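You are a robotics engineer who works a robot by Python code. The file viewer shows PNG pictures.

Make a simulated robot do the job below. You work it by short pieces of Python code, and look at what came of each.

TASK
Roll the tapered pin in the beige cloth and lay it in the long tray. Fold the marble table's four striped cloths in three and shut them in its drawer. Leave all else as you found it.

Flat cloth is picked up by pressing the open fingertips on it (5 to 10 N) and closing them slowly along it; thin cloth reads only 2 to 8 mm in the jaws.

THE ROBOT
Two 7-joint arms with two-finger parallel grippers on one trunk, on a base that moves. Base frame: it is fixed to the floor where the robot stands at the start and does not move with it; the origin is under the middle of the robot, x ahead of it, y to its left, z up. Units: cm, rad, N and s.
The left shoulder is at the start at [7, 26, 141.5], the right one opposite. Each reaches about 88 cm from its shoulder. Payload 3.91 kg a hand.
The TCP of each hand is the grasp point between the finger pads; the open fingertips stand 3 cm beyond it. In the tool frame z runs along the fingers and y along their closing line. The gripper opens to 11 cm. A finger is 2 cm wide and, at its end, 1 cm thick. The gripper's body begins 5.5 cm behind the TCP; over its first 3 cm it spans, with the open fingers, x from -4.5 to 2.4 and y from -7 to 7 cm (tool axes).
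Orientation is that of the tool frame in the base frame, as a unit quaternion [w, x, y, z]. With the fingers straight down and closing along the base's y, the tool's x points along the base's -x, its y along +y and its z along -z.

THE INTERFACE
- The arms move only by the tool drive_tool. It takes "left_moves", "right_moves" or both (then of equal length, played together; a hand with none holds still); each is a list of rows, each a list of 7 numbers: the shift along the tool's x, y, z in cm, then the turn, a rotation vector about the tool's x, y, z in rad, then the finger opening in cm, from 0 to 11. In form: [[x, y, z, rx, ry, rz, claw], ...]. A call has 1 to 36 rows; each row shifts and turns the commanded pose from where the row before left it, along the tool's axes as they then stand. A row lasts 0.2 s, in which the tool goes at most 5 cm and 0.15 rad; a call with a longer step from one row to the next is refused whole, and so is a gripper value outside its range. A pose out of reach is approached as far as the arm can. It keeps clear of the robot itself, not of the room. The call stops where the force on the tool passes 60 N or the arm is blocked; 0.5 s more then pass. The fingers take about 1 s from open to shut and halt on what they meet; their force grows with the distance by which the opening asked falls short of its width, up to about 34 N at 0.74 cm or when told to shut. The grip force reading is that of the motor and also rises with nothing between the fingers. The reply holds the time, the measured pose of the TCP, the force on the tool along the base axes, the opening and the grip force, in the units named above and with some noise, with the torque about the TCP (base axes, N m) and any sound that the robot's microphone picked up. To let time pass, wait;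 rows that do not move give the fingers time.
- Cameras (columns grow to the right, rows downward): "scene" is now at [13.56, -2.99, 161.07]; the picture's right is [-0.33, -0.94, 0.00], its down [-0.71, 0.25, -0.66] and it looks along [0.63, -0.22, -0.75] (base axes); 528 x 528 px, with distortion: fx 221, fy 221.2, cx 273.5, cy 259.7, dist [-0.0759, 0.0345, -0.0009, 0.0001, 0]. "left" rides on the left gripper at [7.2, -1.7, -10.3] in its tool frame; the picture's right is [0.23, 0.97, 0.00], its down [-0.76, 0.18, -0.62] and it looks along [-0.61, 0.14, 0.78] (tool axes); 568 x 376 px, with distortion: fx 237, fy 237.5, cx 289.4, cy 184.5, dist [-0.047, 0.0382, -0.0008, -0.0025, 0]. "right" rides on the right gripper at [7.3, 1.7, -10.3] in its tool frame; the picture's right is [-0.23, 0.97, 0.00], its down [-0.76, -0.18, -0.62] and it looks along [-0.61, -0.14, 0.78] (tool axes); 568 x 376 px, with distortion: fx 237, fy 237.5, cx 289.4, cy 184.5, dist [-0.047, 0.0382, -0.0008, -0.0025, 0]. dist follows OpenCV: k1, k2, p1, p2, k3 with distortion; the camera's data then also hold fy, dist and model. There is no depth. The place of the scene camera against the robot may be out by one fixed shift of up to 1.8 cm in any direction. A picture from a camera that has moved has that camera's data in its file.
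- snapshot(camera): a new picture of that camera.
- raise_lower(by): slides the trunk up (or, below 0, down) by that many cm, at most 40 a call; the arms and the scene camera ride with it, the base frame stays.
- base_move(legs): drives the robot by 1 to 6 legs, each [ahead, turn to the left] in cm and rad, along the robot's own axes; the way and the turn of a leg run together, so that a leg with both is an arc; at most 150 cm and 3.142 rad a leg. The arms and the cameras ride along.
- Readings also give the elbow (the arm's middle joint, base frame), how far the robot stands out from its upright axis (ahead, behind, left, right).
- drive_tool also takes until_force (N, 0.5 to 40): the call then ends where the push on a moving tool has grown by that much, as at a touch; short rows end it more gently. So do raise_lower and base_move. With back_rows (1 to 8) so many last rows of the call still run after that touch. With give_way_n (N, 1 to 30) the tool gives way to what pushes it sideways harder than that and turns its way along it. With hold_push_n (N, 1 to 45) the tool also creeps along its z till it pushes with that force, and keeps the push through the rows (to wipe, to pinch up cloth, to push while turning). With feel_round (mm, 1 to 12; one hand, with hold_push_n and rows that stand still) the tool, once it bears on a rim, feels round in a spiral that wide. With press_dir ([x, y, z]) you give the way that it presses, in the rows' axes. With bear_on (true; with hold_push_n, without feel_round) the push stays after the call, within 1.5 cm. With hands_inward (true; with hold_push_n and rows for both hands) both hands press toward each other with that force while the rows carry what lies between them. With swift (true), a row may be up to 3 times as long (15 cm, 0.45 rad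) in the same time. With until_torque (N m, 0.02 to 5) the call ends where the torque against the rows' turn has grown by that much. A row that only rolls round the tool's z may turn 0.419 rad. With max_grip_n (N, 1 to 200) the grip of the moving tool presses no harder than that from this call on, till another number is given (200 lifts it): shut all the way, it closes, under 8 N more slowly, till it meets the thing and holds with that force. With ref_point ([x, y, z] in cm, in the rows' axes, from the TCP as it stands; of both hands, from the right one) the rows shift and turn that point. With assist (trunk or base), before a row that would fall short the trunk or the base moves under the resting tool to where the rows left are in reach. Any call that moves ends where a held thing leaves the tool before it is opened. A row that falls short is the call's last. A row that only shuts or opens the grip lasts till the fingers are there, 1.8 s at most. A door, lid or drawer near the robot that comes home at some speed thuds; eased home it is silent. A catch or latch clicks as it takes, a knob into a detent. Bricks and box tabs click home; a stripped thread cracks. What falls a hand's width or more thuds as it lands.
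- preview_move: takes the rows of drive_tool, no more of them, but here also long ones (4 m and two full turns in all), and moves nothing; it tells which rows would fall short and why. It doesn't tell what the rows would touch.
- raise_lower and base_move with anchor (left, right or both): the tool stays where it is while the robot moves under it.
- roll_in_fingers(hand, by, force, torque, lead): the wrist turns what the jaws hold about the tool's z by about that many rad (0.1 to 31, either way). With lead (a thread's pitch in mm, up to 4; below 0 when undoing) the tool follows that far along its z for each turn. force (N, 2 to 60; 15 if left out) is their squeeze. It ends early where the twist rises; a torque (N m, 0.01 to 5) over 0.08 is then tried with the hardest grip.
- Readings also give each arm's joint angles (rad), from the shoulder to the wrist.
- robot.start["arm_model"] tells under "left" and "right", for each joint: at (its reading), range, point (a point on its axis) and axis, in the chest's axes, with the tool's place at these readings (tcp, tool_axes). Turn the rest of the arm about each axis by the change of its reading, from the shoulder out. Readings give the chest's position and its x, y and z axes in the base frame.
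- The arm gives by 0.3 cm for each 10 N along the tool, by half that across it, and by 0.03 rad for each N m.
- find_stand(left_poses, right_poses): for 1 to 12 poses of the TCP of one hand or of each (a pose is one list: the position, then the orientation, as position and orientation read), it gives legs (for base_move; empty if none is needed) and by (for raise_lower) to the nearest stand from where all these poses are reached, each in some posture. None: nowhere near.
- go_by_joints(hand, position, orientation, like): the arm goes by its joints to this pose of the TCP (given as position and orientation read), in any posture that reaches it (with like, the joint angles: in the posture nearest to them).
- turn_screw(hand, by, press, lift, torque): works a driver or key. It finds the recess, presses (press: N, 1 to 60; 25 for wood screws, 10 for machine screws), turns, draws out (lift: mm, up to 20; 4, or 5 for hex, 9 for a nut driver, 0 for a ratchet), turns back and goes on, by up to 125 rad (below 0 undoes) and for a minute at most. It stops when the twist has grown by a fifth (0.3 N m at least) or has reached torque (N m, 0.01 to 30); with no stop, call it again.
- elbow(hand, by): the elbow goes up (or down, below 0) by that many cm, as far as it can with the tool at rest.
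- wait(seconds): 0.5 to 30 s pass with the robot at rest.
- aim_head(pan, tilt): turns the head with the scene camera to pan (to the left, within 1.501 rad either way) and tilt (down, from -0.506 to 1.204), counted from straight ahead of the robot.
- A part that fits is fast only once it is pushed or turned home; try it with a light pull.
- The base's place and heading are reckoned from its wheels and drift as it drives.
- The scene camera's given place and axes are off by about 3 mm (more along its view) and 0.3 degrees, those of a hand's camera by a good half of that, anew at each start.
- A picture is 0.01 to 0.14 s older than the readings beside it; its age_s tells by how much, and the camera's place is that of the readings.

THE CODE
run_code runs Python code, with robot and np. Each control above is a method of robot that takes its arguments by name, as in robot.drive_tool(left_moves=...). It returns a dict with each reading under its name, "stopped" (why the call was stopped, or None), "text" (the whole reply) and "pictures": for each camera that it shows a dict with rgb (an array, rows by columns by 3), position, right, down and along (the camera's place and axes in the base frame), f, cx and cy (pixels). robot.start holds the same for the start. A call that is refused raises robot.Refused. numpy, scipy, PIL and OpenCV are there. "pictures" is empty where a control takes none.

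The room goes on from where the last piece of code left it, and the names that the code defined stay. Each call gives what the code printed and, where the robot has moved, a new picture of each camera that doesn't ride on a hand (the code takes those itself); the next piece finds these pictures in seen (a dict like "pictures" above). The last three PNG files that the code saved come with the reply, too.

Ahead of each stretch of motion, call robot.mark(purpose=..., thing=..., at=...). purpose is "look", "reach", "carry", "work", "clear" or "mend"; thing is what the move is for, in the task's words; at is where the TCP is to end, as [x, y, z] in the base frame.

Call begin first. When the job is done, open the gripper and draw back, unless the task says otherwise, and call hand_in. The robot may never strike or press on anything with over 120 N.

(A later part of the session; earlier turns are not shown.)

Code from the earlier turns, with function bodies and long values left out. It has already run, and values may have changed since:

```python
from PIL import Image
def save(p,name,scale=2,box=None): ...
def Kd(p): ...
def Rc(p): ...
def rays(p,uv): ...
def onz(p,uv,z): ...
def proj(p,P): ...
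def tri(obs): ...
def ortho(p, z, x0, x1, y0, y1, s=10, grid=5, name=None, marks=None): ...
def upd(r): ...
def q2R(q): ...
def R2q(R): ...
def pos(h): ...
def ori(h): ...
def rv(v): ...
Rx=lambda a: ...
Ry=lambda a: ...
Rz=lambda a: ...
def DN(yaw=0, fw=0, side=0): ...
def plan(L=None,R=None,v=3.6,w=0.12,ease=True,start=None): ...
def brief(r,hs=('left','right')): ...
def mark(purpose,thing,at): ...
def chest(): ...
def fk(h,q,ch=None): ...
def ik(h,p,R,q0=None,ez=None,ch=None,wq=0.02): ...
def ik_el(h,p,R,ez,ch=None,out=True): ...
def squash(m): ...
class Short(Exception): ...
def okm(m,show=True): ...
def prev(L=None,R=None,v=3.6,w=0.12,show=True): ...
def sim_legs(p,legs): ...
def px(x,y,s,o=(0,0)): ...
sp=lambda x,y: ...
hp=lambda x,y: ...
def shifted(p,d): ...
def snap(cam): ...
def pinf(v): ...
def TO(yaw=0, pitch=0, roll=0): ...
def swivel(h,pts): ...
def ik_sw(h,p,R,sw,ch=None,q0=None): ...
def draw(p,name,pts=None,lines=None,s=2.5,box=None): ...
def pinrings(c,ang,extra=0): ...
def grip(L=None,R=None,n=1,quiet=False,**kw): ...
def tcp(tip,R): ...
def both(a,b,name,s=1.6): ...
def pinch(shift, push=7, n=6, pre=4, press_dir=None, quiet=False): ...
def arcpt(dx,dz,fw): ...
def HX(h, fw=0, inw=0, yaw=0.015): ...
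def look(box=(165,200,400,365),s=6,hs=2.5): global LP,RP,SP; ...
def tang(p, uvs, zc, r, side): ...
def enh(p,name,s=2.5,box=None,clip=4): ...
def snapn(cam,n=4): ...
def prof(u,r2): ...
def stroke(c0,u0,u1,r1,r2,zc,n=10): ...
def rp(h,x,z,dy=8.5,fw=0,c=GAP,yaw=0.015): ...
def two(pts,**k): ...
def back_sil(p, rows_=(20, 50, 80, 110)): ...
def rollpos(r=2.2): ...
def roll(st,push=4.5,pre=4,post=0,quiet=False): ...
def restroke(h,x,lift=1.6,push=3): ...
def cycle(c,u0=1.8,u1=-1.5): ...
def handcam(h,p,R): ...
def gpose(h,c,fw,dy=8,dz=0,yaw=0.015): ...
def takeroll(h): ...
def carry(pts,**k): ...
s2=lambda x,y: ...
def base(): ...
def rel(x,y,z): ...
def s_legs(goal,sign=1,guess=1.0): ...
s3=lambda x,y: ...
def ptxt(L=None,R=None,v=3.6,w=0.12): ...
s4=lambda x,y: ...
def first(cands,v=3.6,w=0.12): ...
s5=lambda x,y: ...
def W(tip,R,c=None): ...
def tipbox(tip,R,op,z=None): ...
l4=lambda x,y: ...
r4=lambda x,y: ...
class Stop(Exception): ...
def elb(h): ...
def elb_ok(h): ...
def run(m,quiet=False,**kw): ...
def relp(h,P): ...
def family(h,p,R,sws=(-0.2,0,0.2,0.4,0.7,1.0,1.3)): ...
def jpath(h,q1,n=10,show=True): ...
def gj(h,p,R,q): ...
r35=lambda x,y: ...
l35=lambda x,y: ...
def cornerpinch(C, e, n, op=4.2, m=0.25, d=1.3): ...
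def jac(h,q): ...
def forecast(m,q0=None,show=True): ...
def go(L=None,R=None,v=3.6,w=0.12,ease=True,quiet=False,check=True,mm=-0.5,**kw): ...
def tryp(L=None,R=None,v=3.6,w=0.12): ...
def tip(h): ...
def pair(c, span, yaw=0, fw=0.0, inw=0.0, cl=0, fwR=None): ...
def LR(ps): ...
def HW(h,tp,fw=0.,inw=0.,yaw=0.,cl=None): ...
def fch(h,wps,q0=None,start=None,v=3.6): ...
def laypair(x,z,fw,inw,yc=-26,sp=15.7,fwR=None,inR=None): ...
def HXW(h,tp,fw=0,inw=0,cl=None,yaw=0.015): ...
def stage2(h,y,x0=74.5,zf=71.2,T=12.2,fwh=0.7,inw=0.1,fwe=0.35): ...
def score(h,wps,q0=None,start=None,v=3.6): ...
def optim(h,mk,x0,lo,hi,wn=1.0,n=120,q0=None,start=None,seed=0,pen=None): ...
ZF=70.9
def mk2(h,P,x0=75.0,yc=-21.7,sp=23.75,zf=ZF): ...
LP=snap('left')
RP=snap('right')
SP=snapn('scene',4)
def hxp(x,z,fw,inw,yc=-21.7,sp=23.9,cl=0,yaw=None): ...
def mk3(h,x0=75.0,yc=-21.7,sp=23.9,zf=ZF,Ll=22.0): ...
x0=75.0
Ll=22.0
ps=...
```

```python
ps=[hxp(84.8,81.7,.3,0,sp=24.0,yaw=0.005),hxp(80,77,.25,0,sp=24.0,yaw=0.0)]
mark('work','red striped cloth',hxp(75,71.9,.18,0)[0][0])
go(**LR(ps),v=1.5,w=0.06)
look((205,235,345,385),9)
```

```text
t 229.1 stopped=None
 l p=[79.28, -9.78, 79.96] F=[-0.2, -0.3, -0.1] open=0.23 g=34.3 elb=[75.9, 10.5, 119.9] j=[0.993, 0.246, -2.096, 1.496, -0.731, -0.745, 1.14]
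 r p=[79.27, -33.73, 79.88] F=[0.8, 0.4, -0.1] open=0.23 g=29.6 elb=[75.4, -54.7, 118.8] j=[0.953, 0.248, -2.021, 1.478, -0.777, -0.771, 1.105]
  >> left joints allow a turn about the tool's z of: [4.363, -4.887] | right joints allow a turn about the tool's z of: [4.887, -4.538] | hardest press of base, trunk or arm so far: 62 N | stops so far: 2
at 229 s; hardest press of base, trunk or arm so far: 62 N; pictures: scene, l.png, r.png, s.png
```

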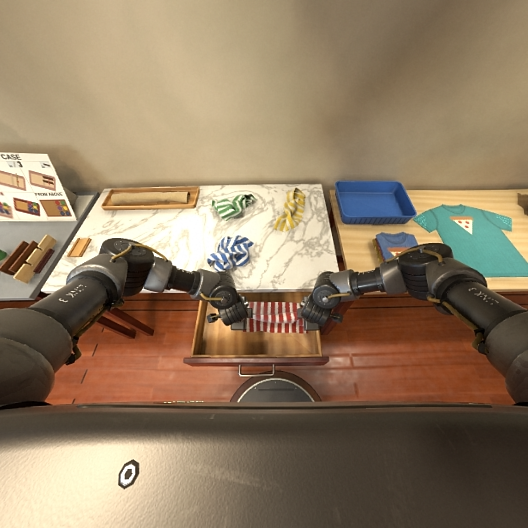

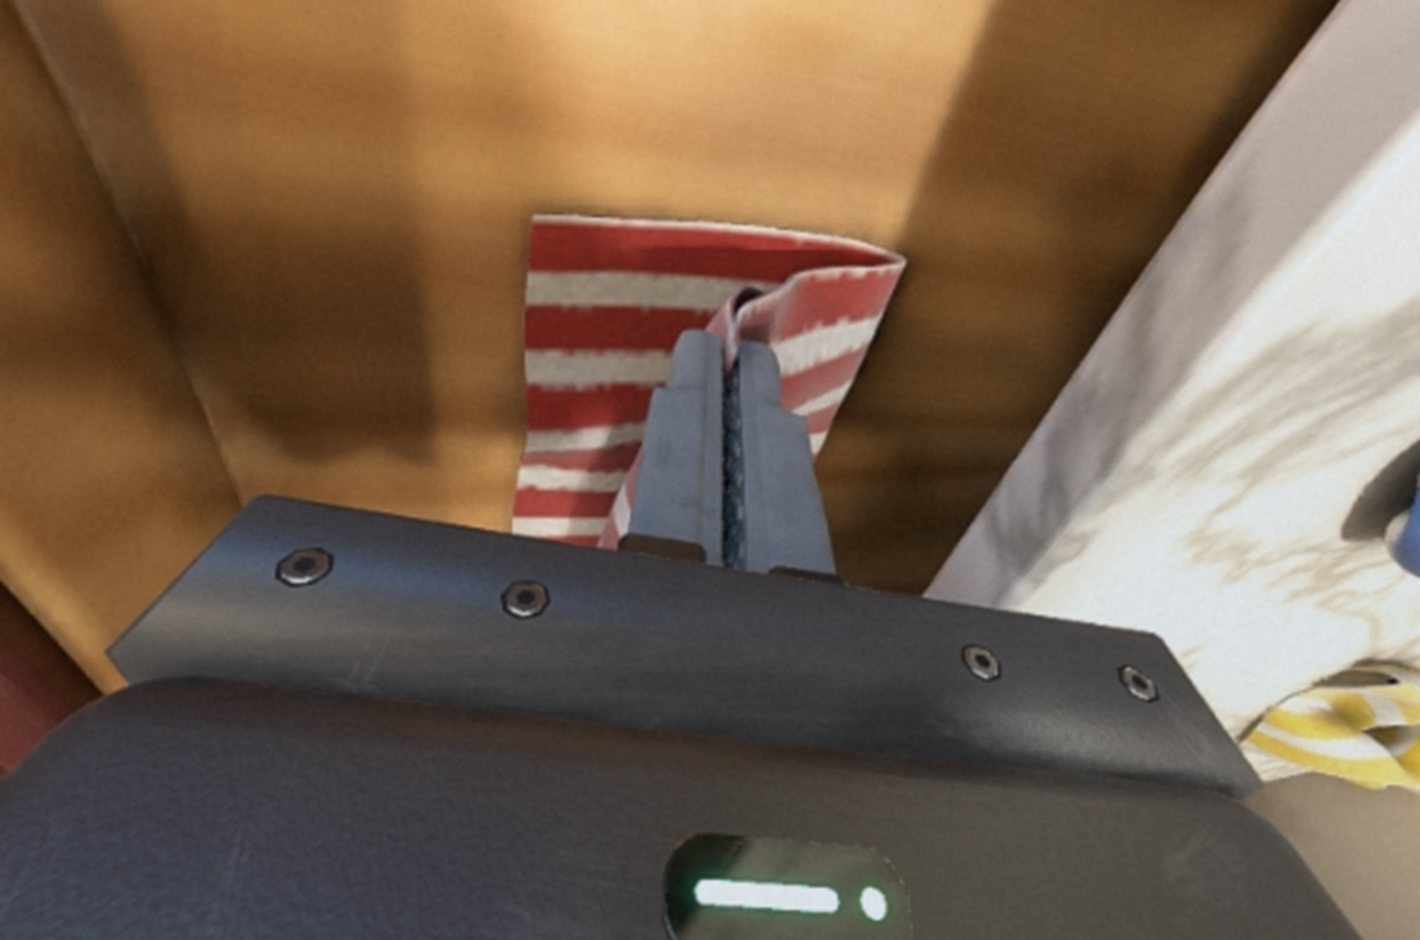

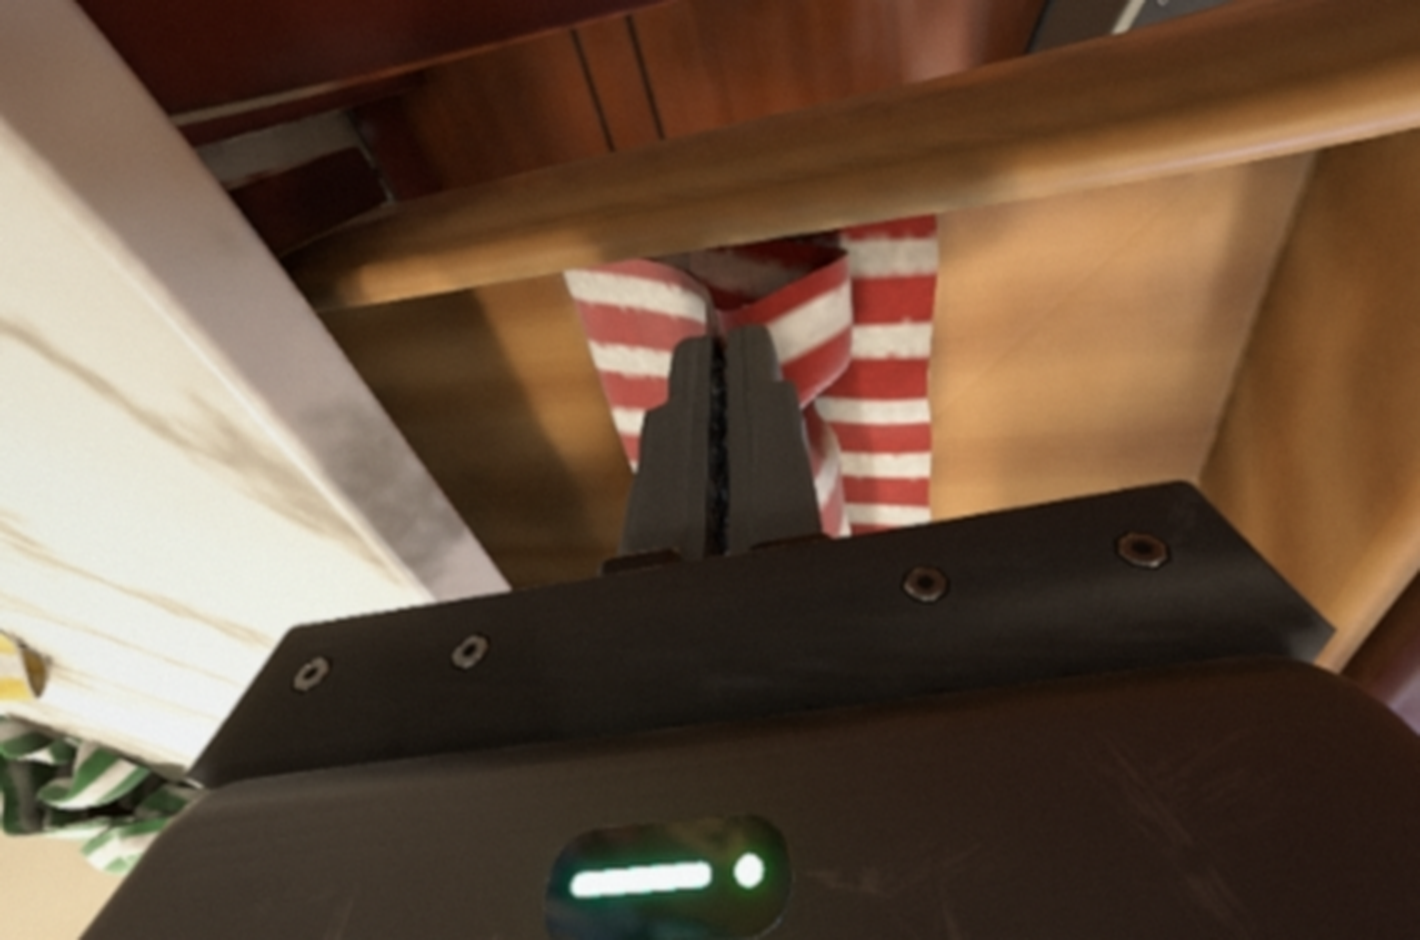

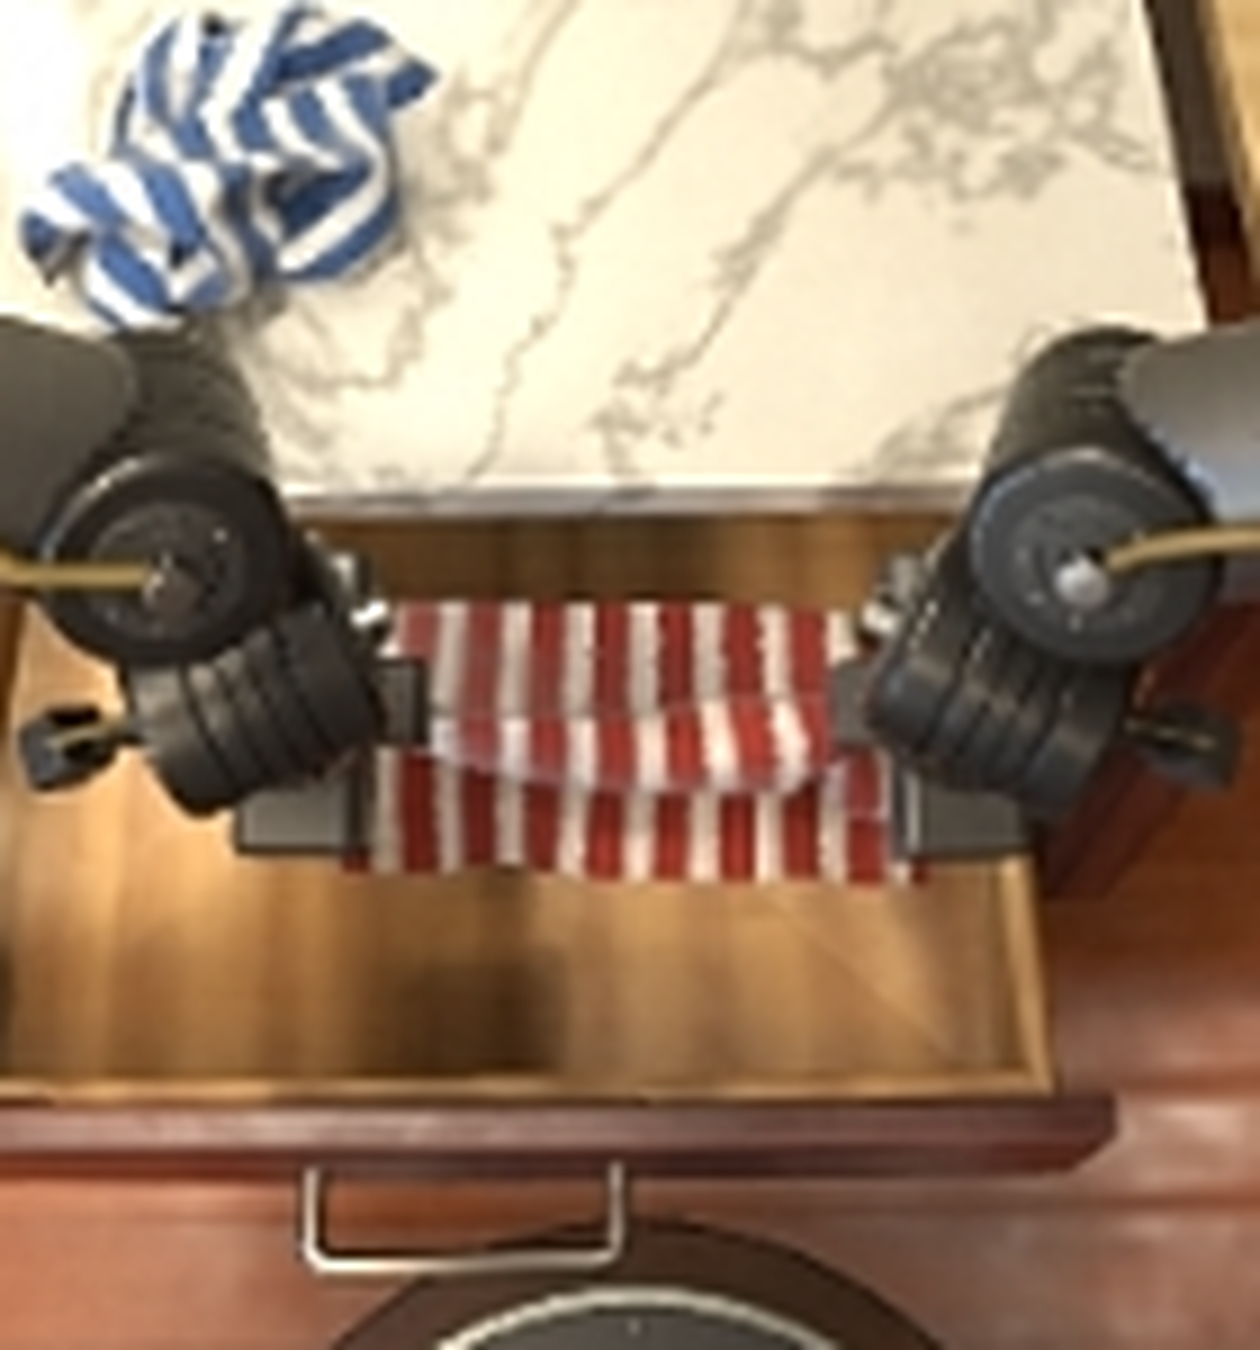

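```python
RP=snapn('right',4);LP=snapn('left',4);SP=snapn('scene',4)
print(tri([(RP,hp(848,365)),(SP,px(850,818,9,(205,235)))]))
print(onz(LP,[hp(905,260)],71.6),onz(RP,[hp(565,272)],71.6),onz(SP,[px(620,602,9,(205,235))],71.8))
im=Image.fromarray(RP['rgb']).crop((210,70,400,230)).resize((1330,1120),Image.LANCZOS);a=(np.array(im)/255.)**0.6;Image.fromarray((a*255).astype('u1')).save('r.png')
im=Image.fromarray(LP['rgb']).crop((190,70,380,230)).resize((1330,1120),Image.LANCZOS);a=(np.array(im)/255.)**0.7;Image.fromarray((a*255).astype('u1')).save('l.png')
```

```text
(array([ 77.32, -31.47,  73.69]), [array([ 1.7, -0.6]), array([-0.1, -0.4])])
[[88.01 -8.24 71.6 ]] [[ 87.15 -34.67  71.6 ]] [[ 87.93 -21.45  71.8 ]]
at 229 s; hardest press of base, trunk or arm so far: 62 N; pictures: r.png, l.png
```

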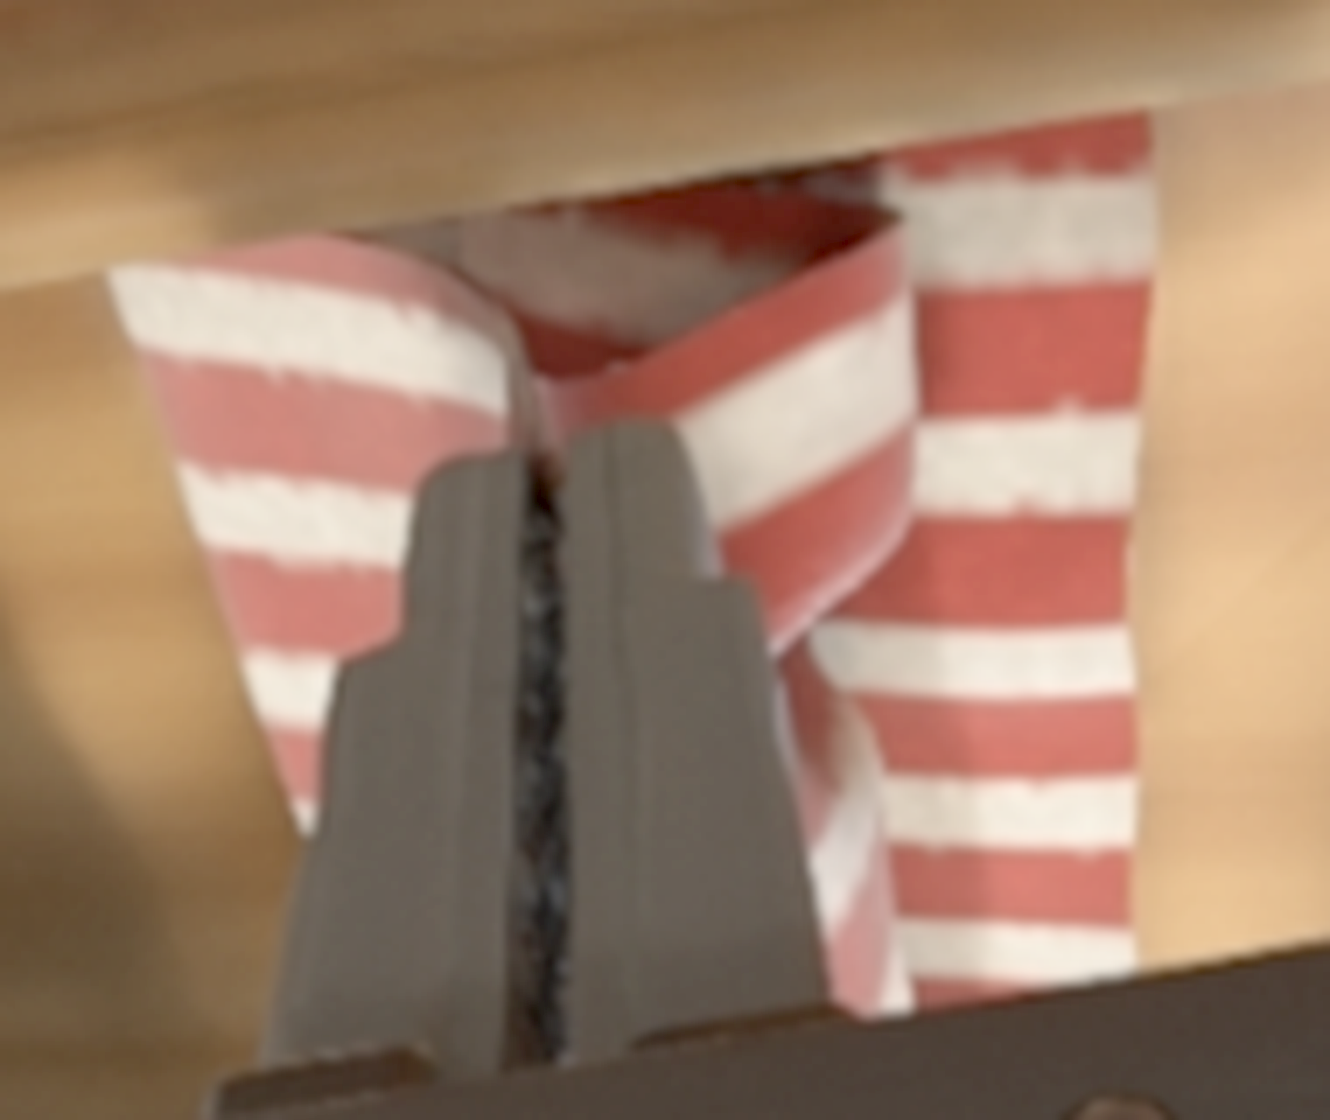

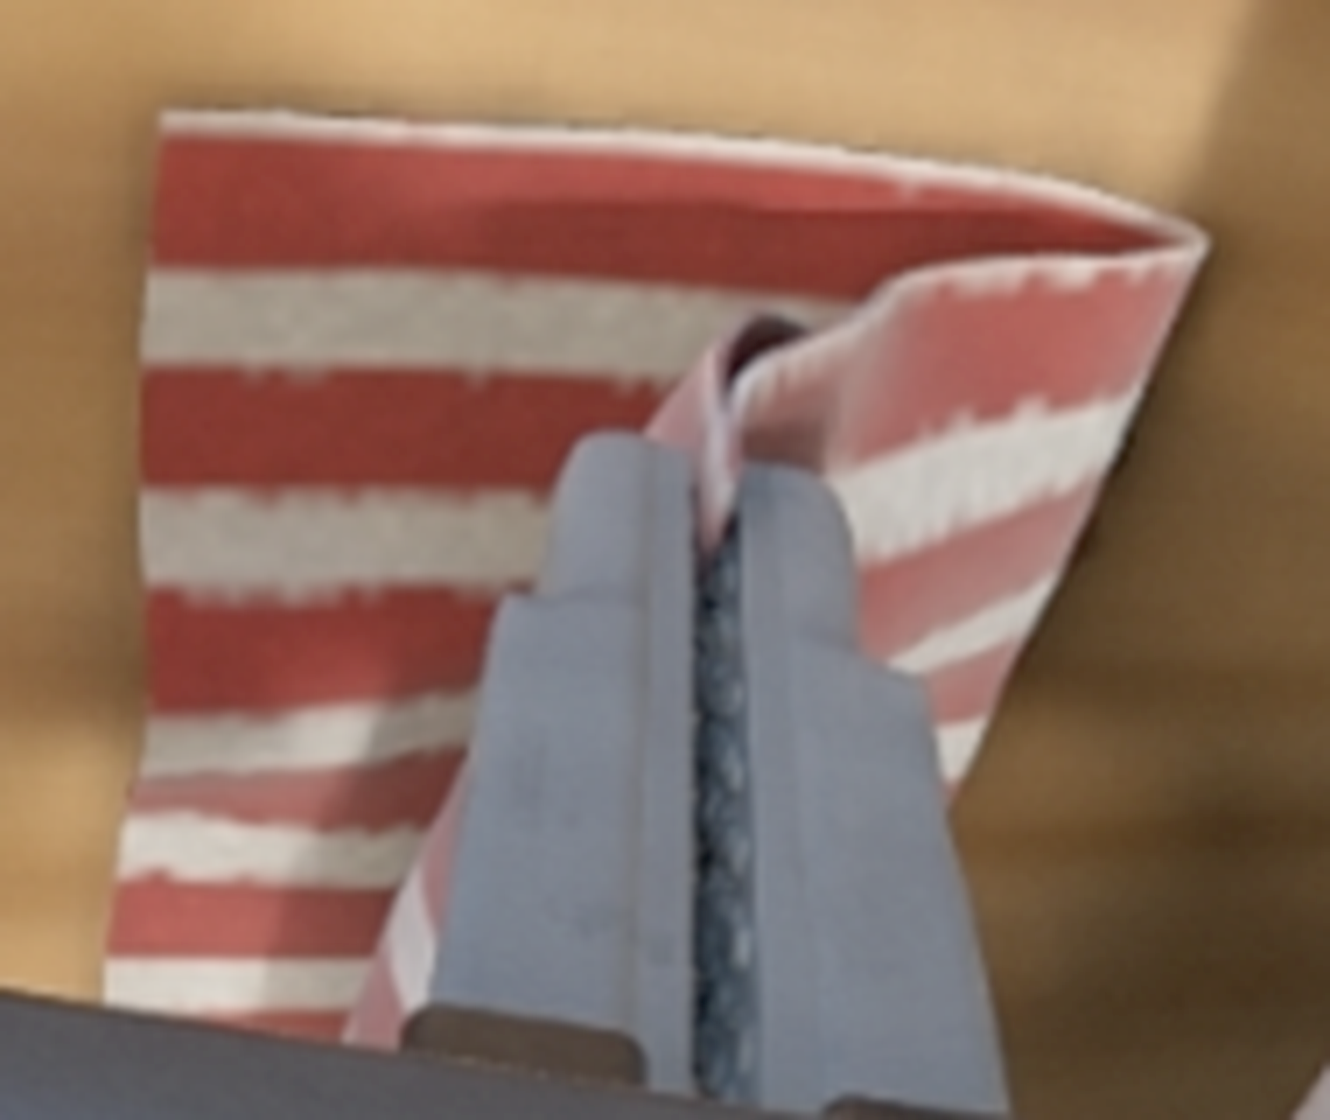

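```python
ps=[hxp(76.6,74.2,.18,0,sp=24.0,yaw=-0.015),hxp(74.9,72.0,.12,0,sp=24.0,yaw=-0.025)]
go(**LR(ps),v=1.3,w=0.06)
look((205,235,345,385),9)
```

```text
t 231.0 stopped=None
 l p=[74.81, -9.66, 75.02] F=[-0.1, -0.2, 0.3] open=0.23 g=33.7 elb=[73.9, 9.2, 117.0] j=[0.902, 0.209, -2.131, 1.363, -0.682, -0.609, 1.065]
 r p=[74.26, -33.61, 75.01] F=[0.8, 0.2, 0.2] open=0.23 g=30.2 elb=[73.0, -53.4, 115.8] j=[0.852, 0.211, -2.042, 1.358, -0.733, -0.672, 1.084]
  >> left joints allow a turn about the tool's z of: [4.363, -4.712] | right joints allow a turn about the tool's z of: [4.712, -4.363] | hardest press of base, trunk or arm so far: 62 N | stops so far: 2
at 231 s; hardest press of base, trunk or arm so far: 62 N; pictures: scene, l.png, r.png, s.png
```

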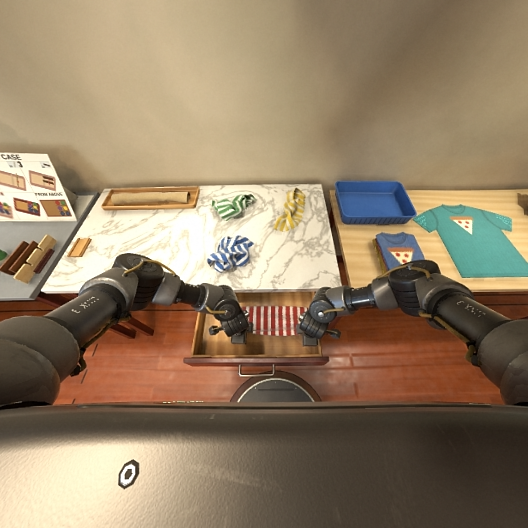

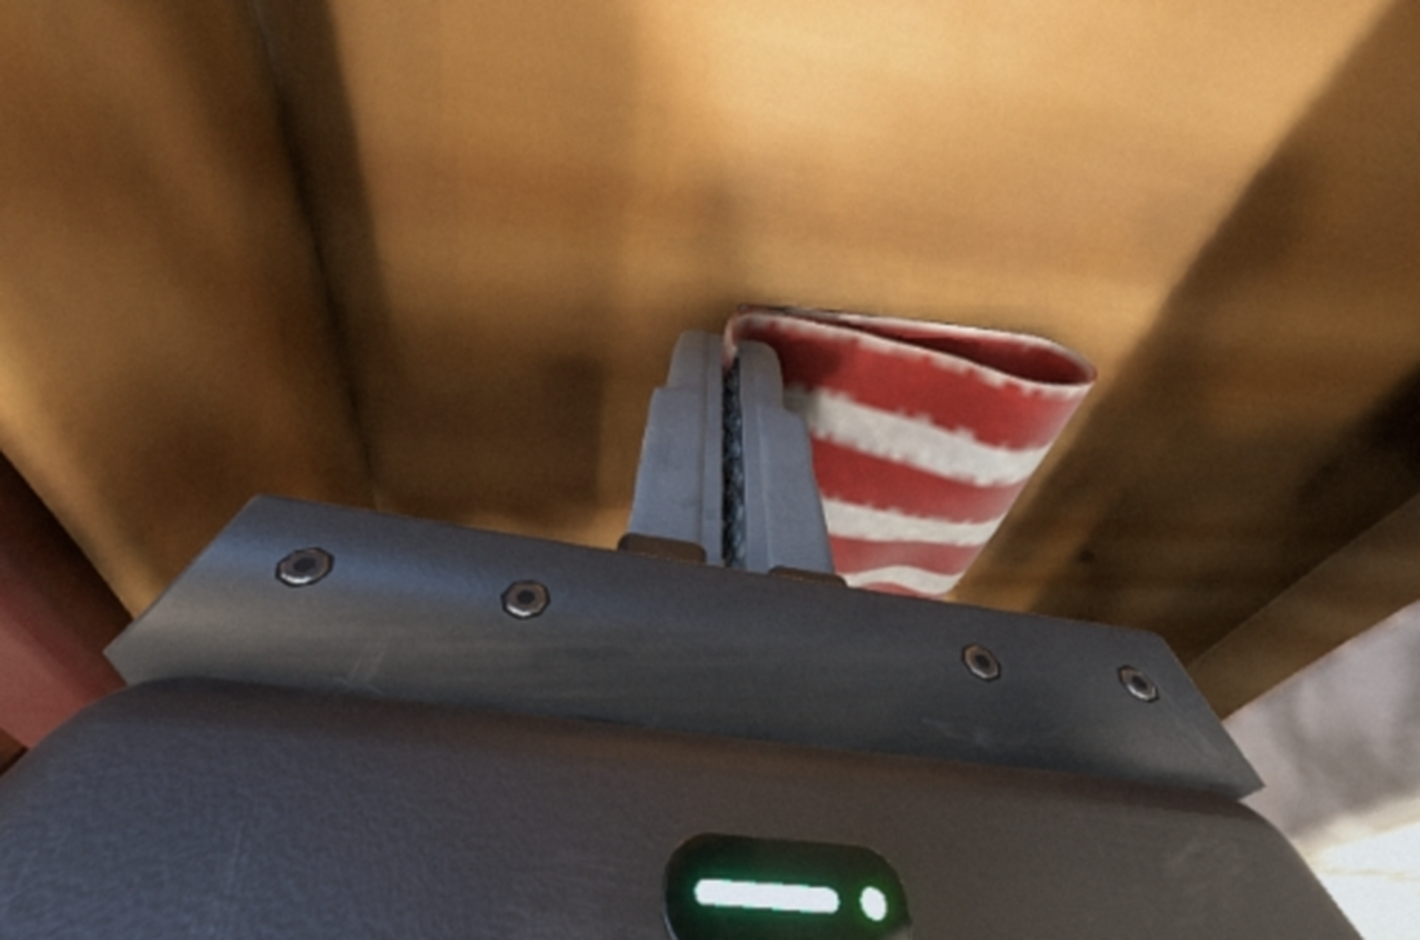

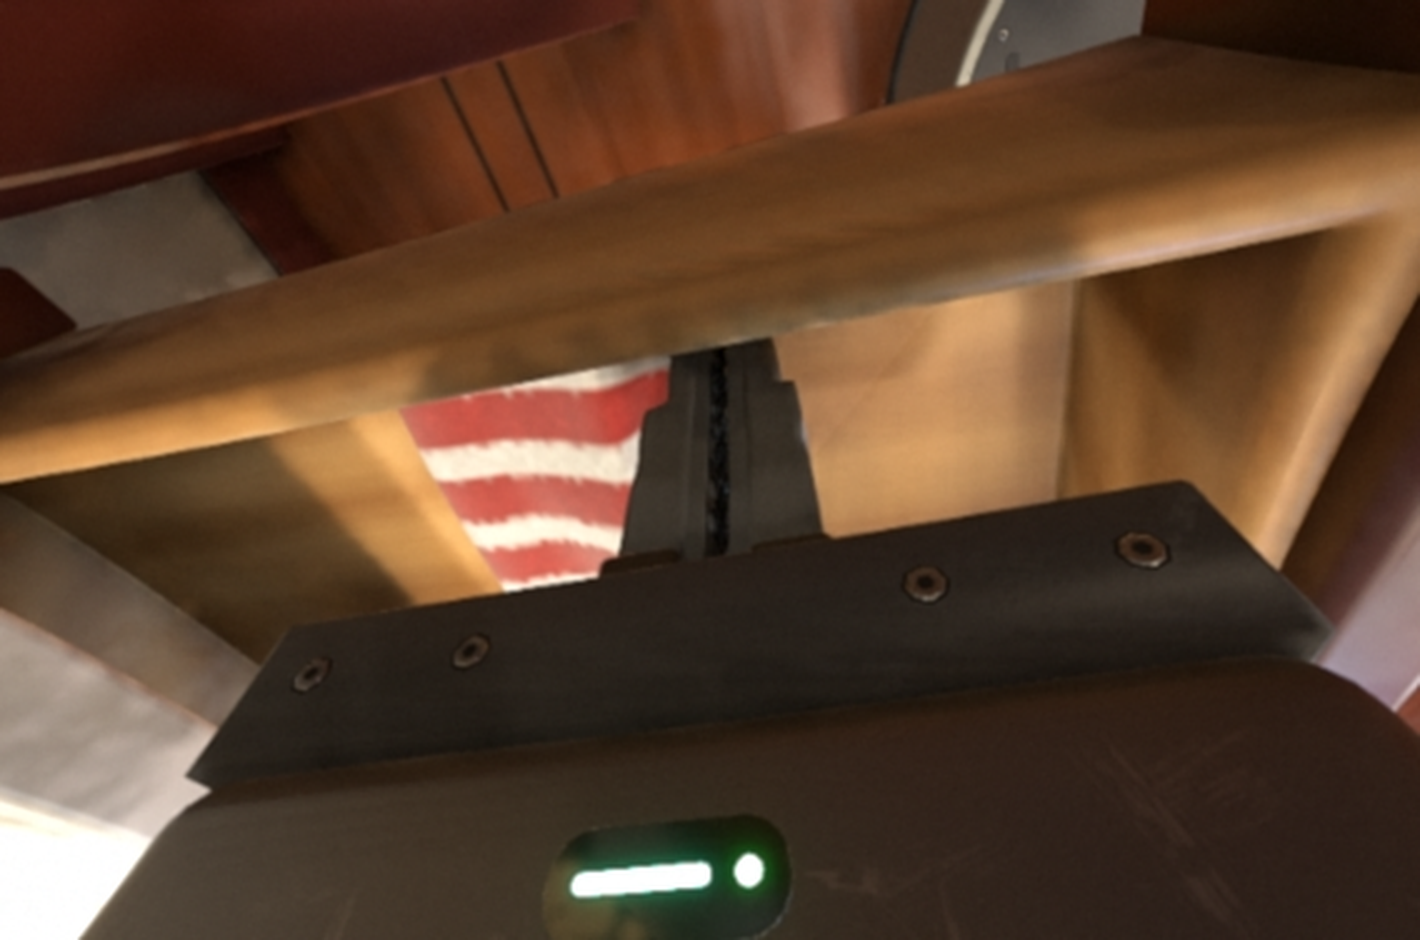

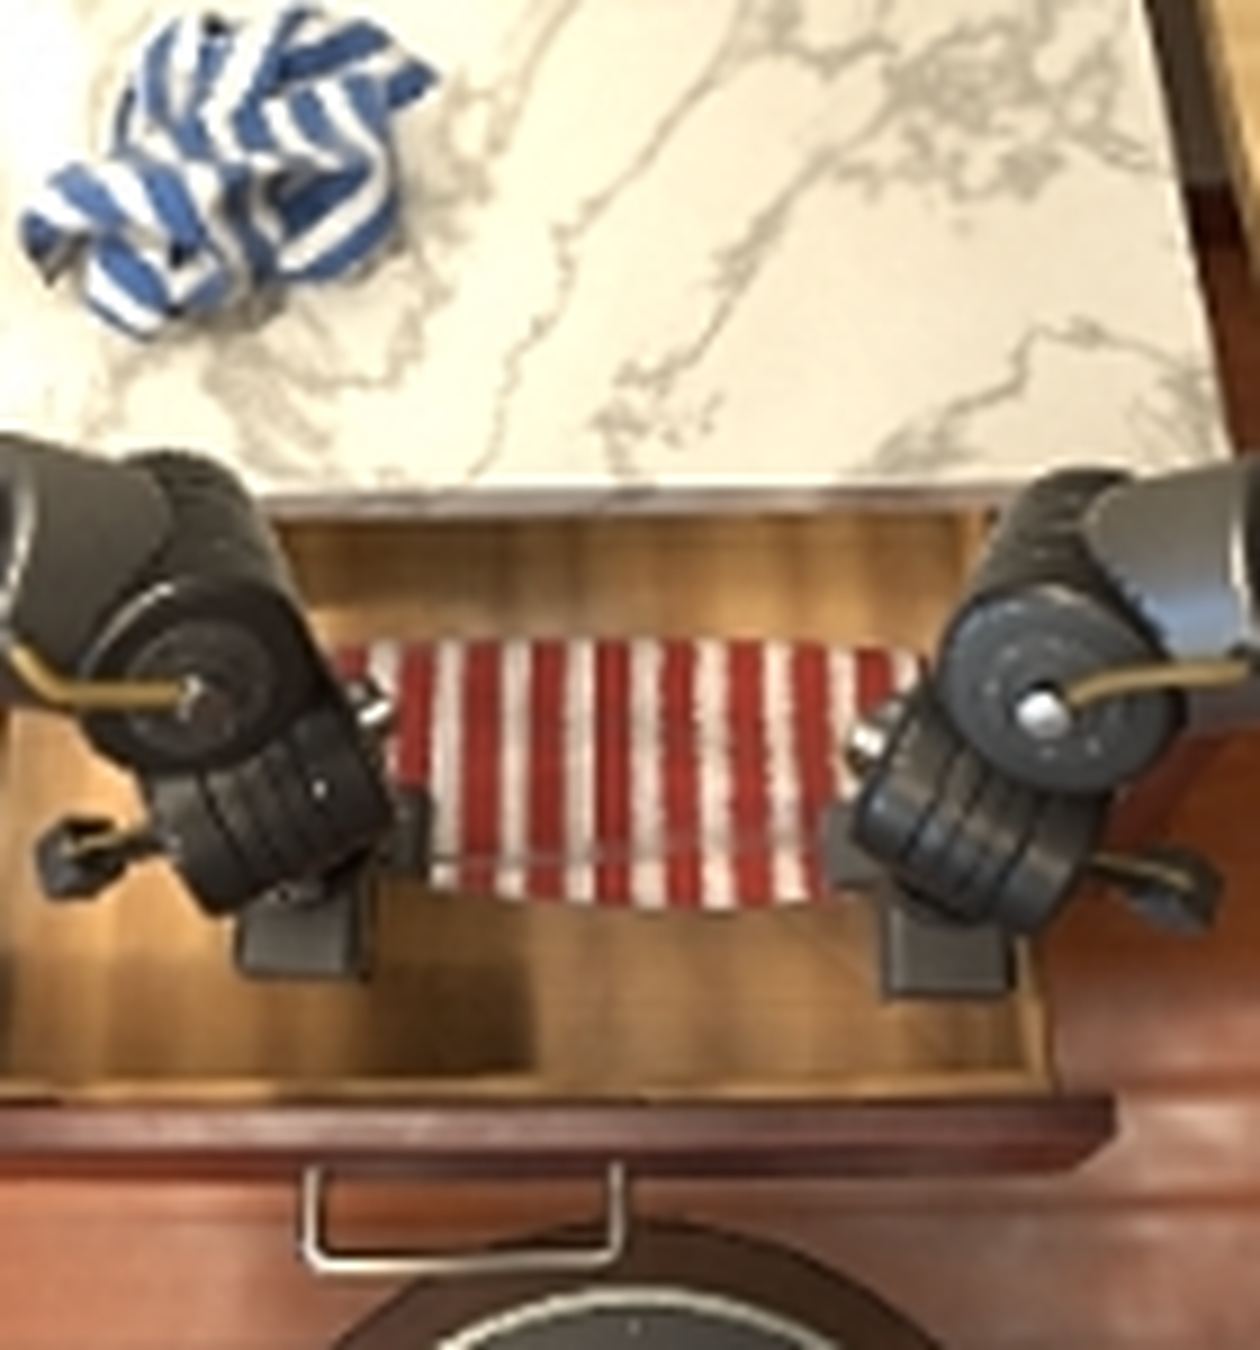

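```python
ps=[hxp(74.2,72.7,.12,0,sp=24.0,yaw=-0.025,cl=3.6),hxp(74.2,76,.12,0,sp=24.4,yaw=-0.025,cl=4.2),hxp(77,86.5,.25,0.1,sp=28,yaw=0,cl=4.2)]
tryp(**LR(ps))
mark('clear','red striped cloth',ps[-1][0][0])
go(**LR(ps),v=[0.35,2,3.2],w=0.1)
look((205,235,345,385),9)
```

```text
7 every row is in reach
  fc left margin 14.0 at [ 34.88  30.95 116.98] end [ 37.96  38.81 125.02] q [ 1.13  0.43 -2.05  1.93 -0.87 -0.83  1.3 ] err 0.01
  fc right margin 14.8 at [ 33.95  31.76 115.76] end [ 37.25  39.68 123.44] q [ 1.07  0.43 -1.96  1.92 -0.94 -0.86  1.29] err 0.01
t 233.7 stopped=None
 l p=[76.33, -7.42, 89.4] F=[0.1, -0.1, 0.1] open=4.26 g=0.2 elb=[77.0, 17.1, 124.9] j=[1.129, 0.426, -2.044, 1.932, -0.885, -0.822, 1.307]
 r p=[76.31, -36.07, 89.37] F=[0.8, 0.4, 0.0] open=4.03 g=0.0 elb=[76.6, -61.4, 123.7] j=[1.084, 0.433, -1.974, 1.927, -0.932, -0.841, 1.307]
  >> left joints allow a turn about the tool's z of: [4.538, -1.92] | right joints allow a turn about the tool's z of: [1.92, -4.538] | hardest press of base, trunk or arm so far: 62 N | stops so far: 2
at 234 s; hardest press of base, trunk or arm so far: 62 N; pictures: scene, l.png, r.png, s.png
```

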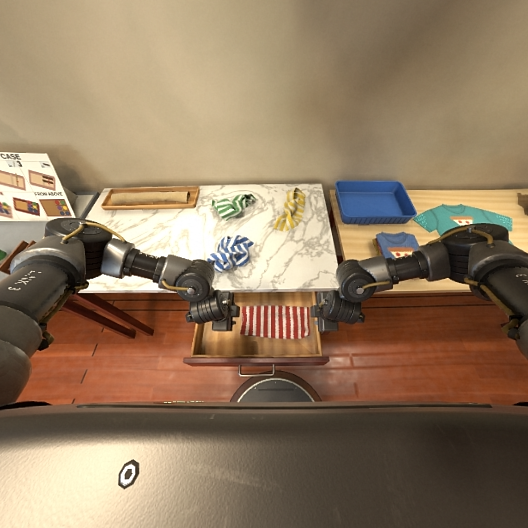

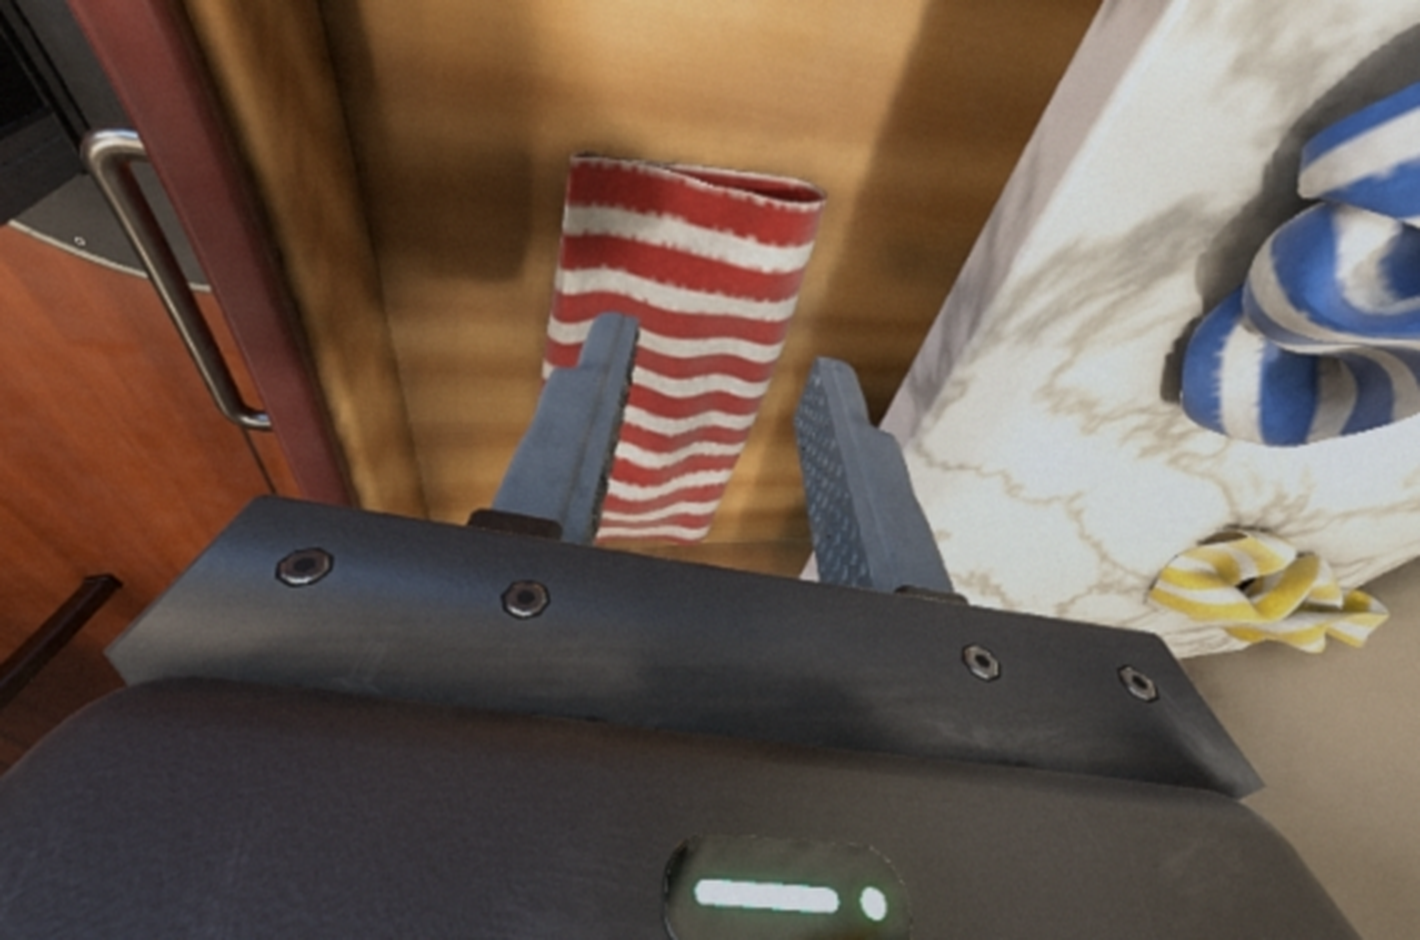

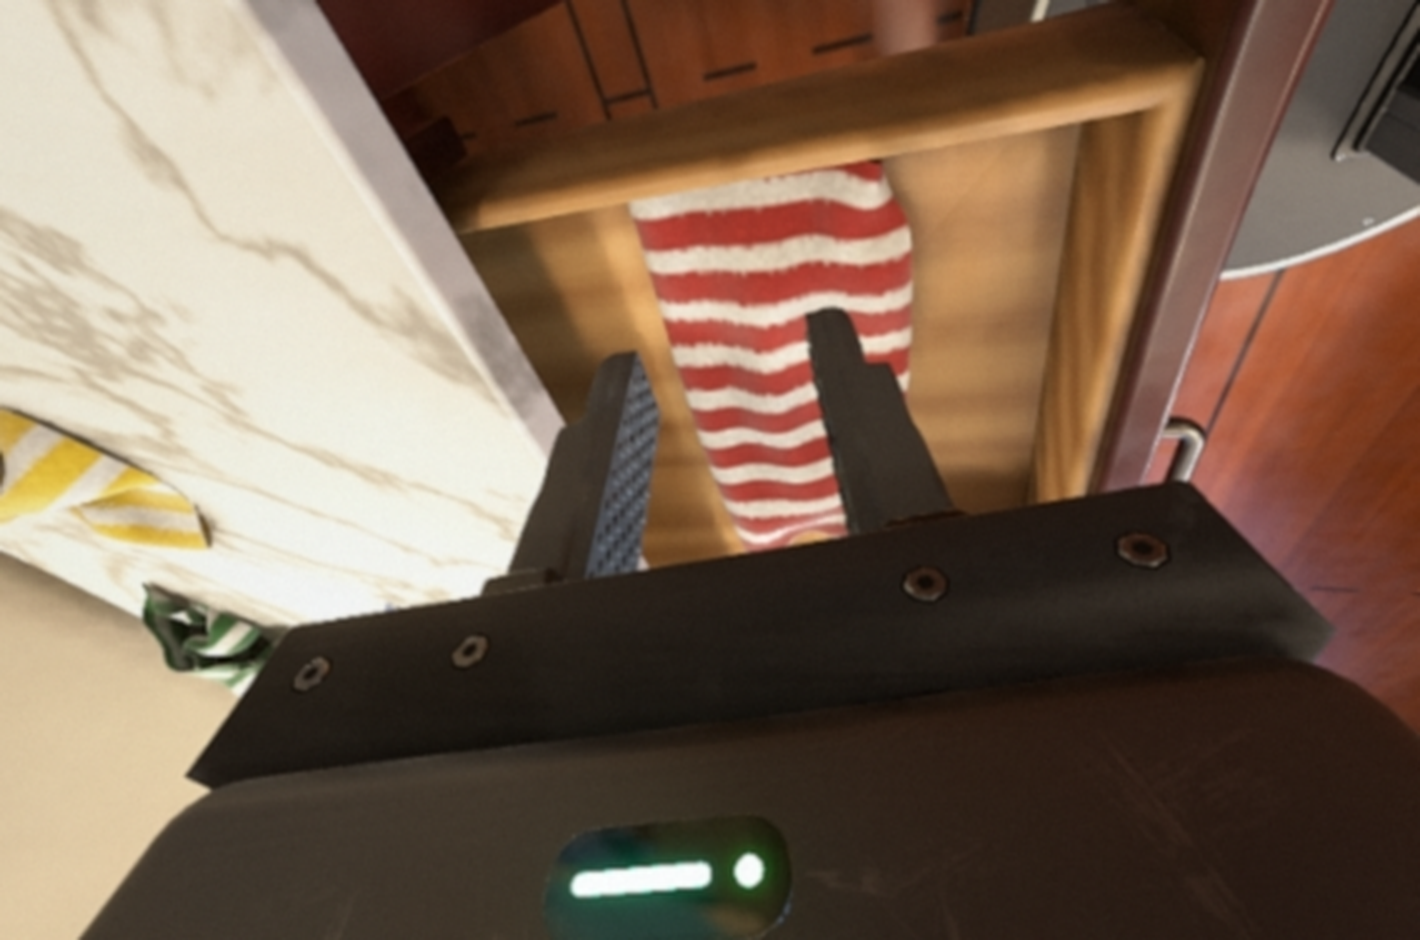

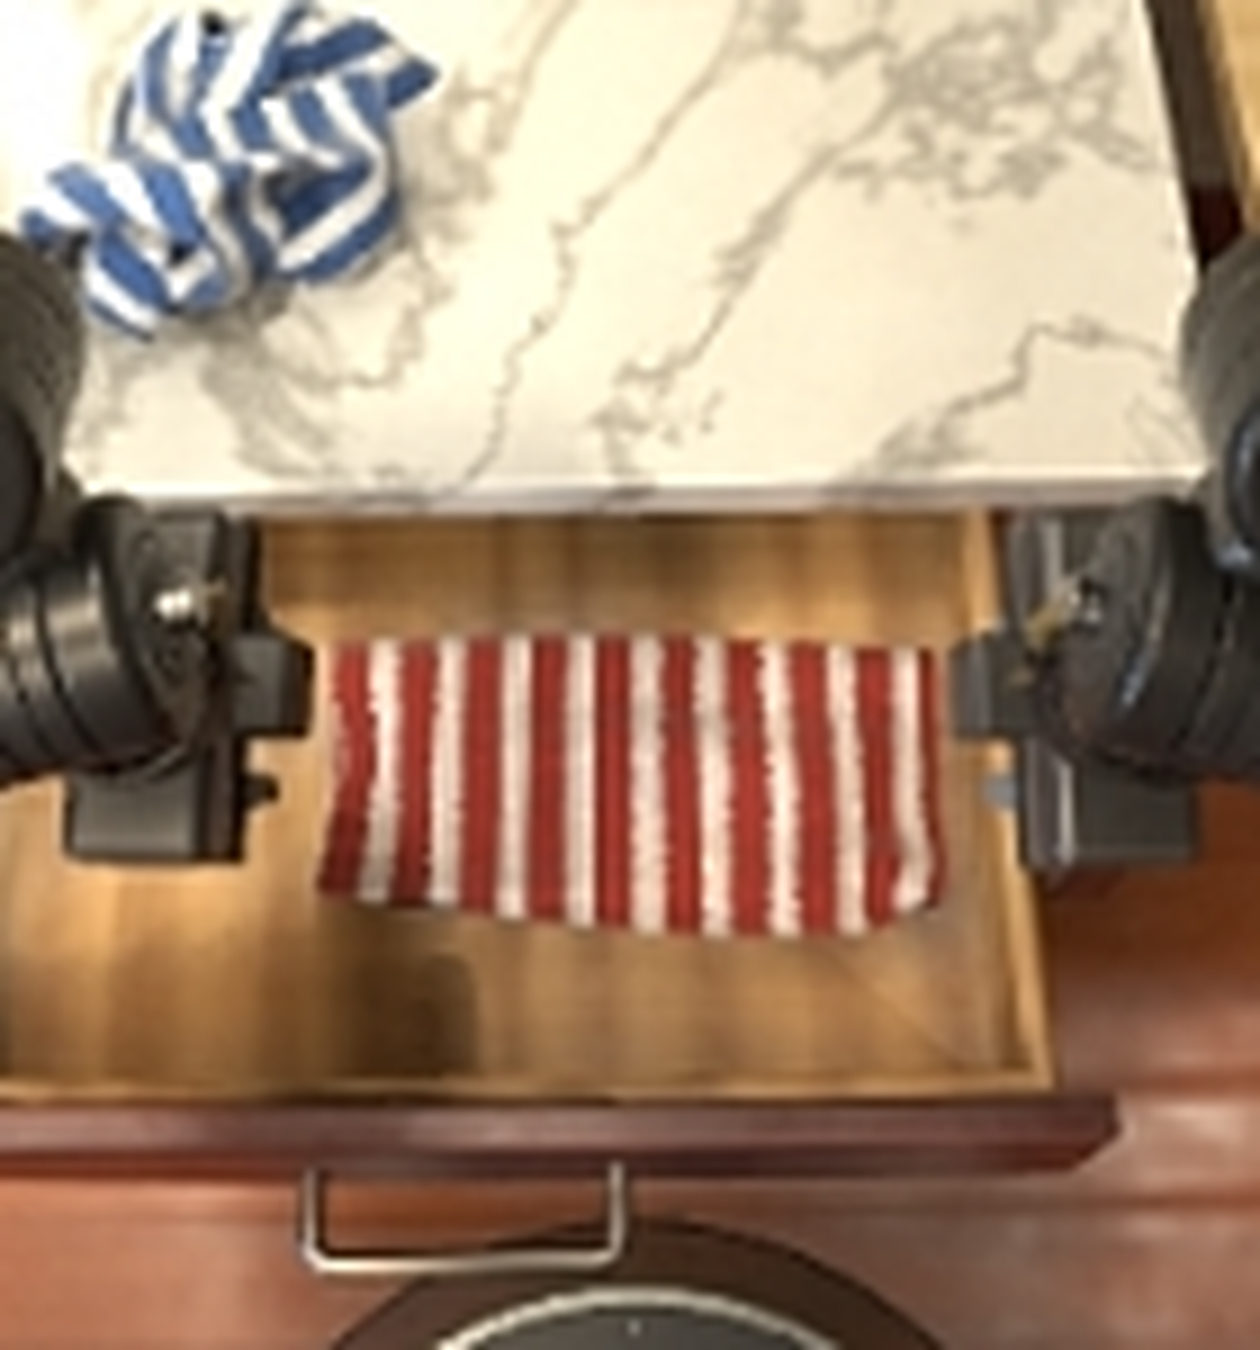

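```python
SP=snapn('scene',6);LP=snapn('left',3);RP=snapn('right',3)
ortho(SP,71.8,63,90,-40,8,24,name='o1.png')
s9=lambda x,y:px(x,y,9,(205,235))
print('C2 left top',tri([(LP,hp(826,200)),(SP,s9(330,648))]));print('C1 left',tri([(LP,hp(571,156)),(SP,s9(318,888))]))
save(LP,'l.png',8,(200,40,350,130))
save(SP,'s.png',16,(195,185,315,275))
```

```text
C2 left top (array([85.19, -8.12, 72.9 ]), [array([-0.8, -0.1]), array([-0.1, -0.2])])
C1 left (array([74.18, -8.3 , 72.17]), [array([1.9, 1.2]), array([-0.2,  0.5])])
at 234 s; hardest press of base, trunk or arm so far: 62 N; pictures: o1.png, l.png, s.png
```

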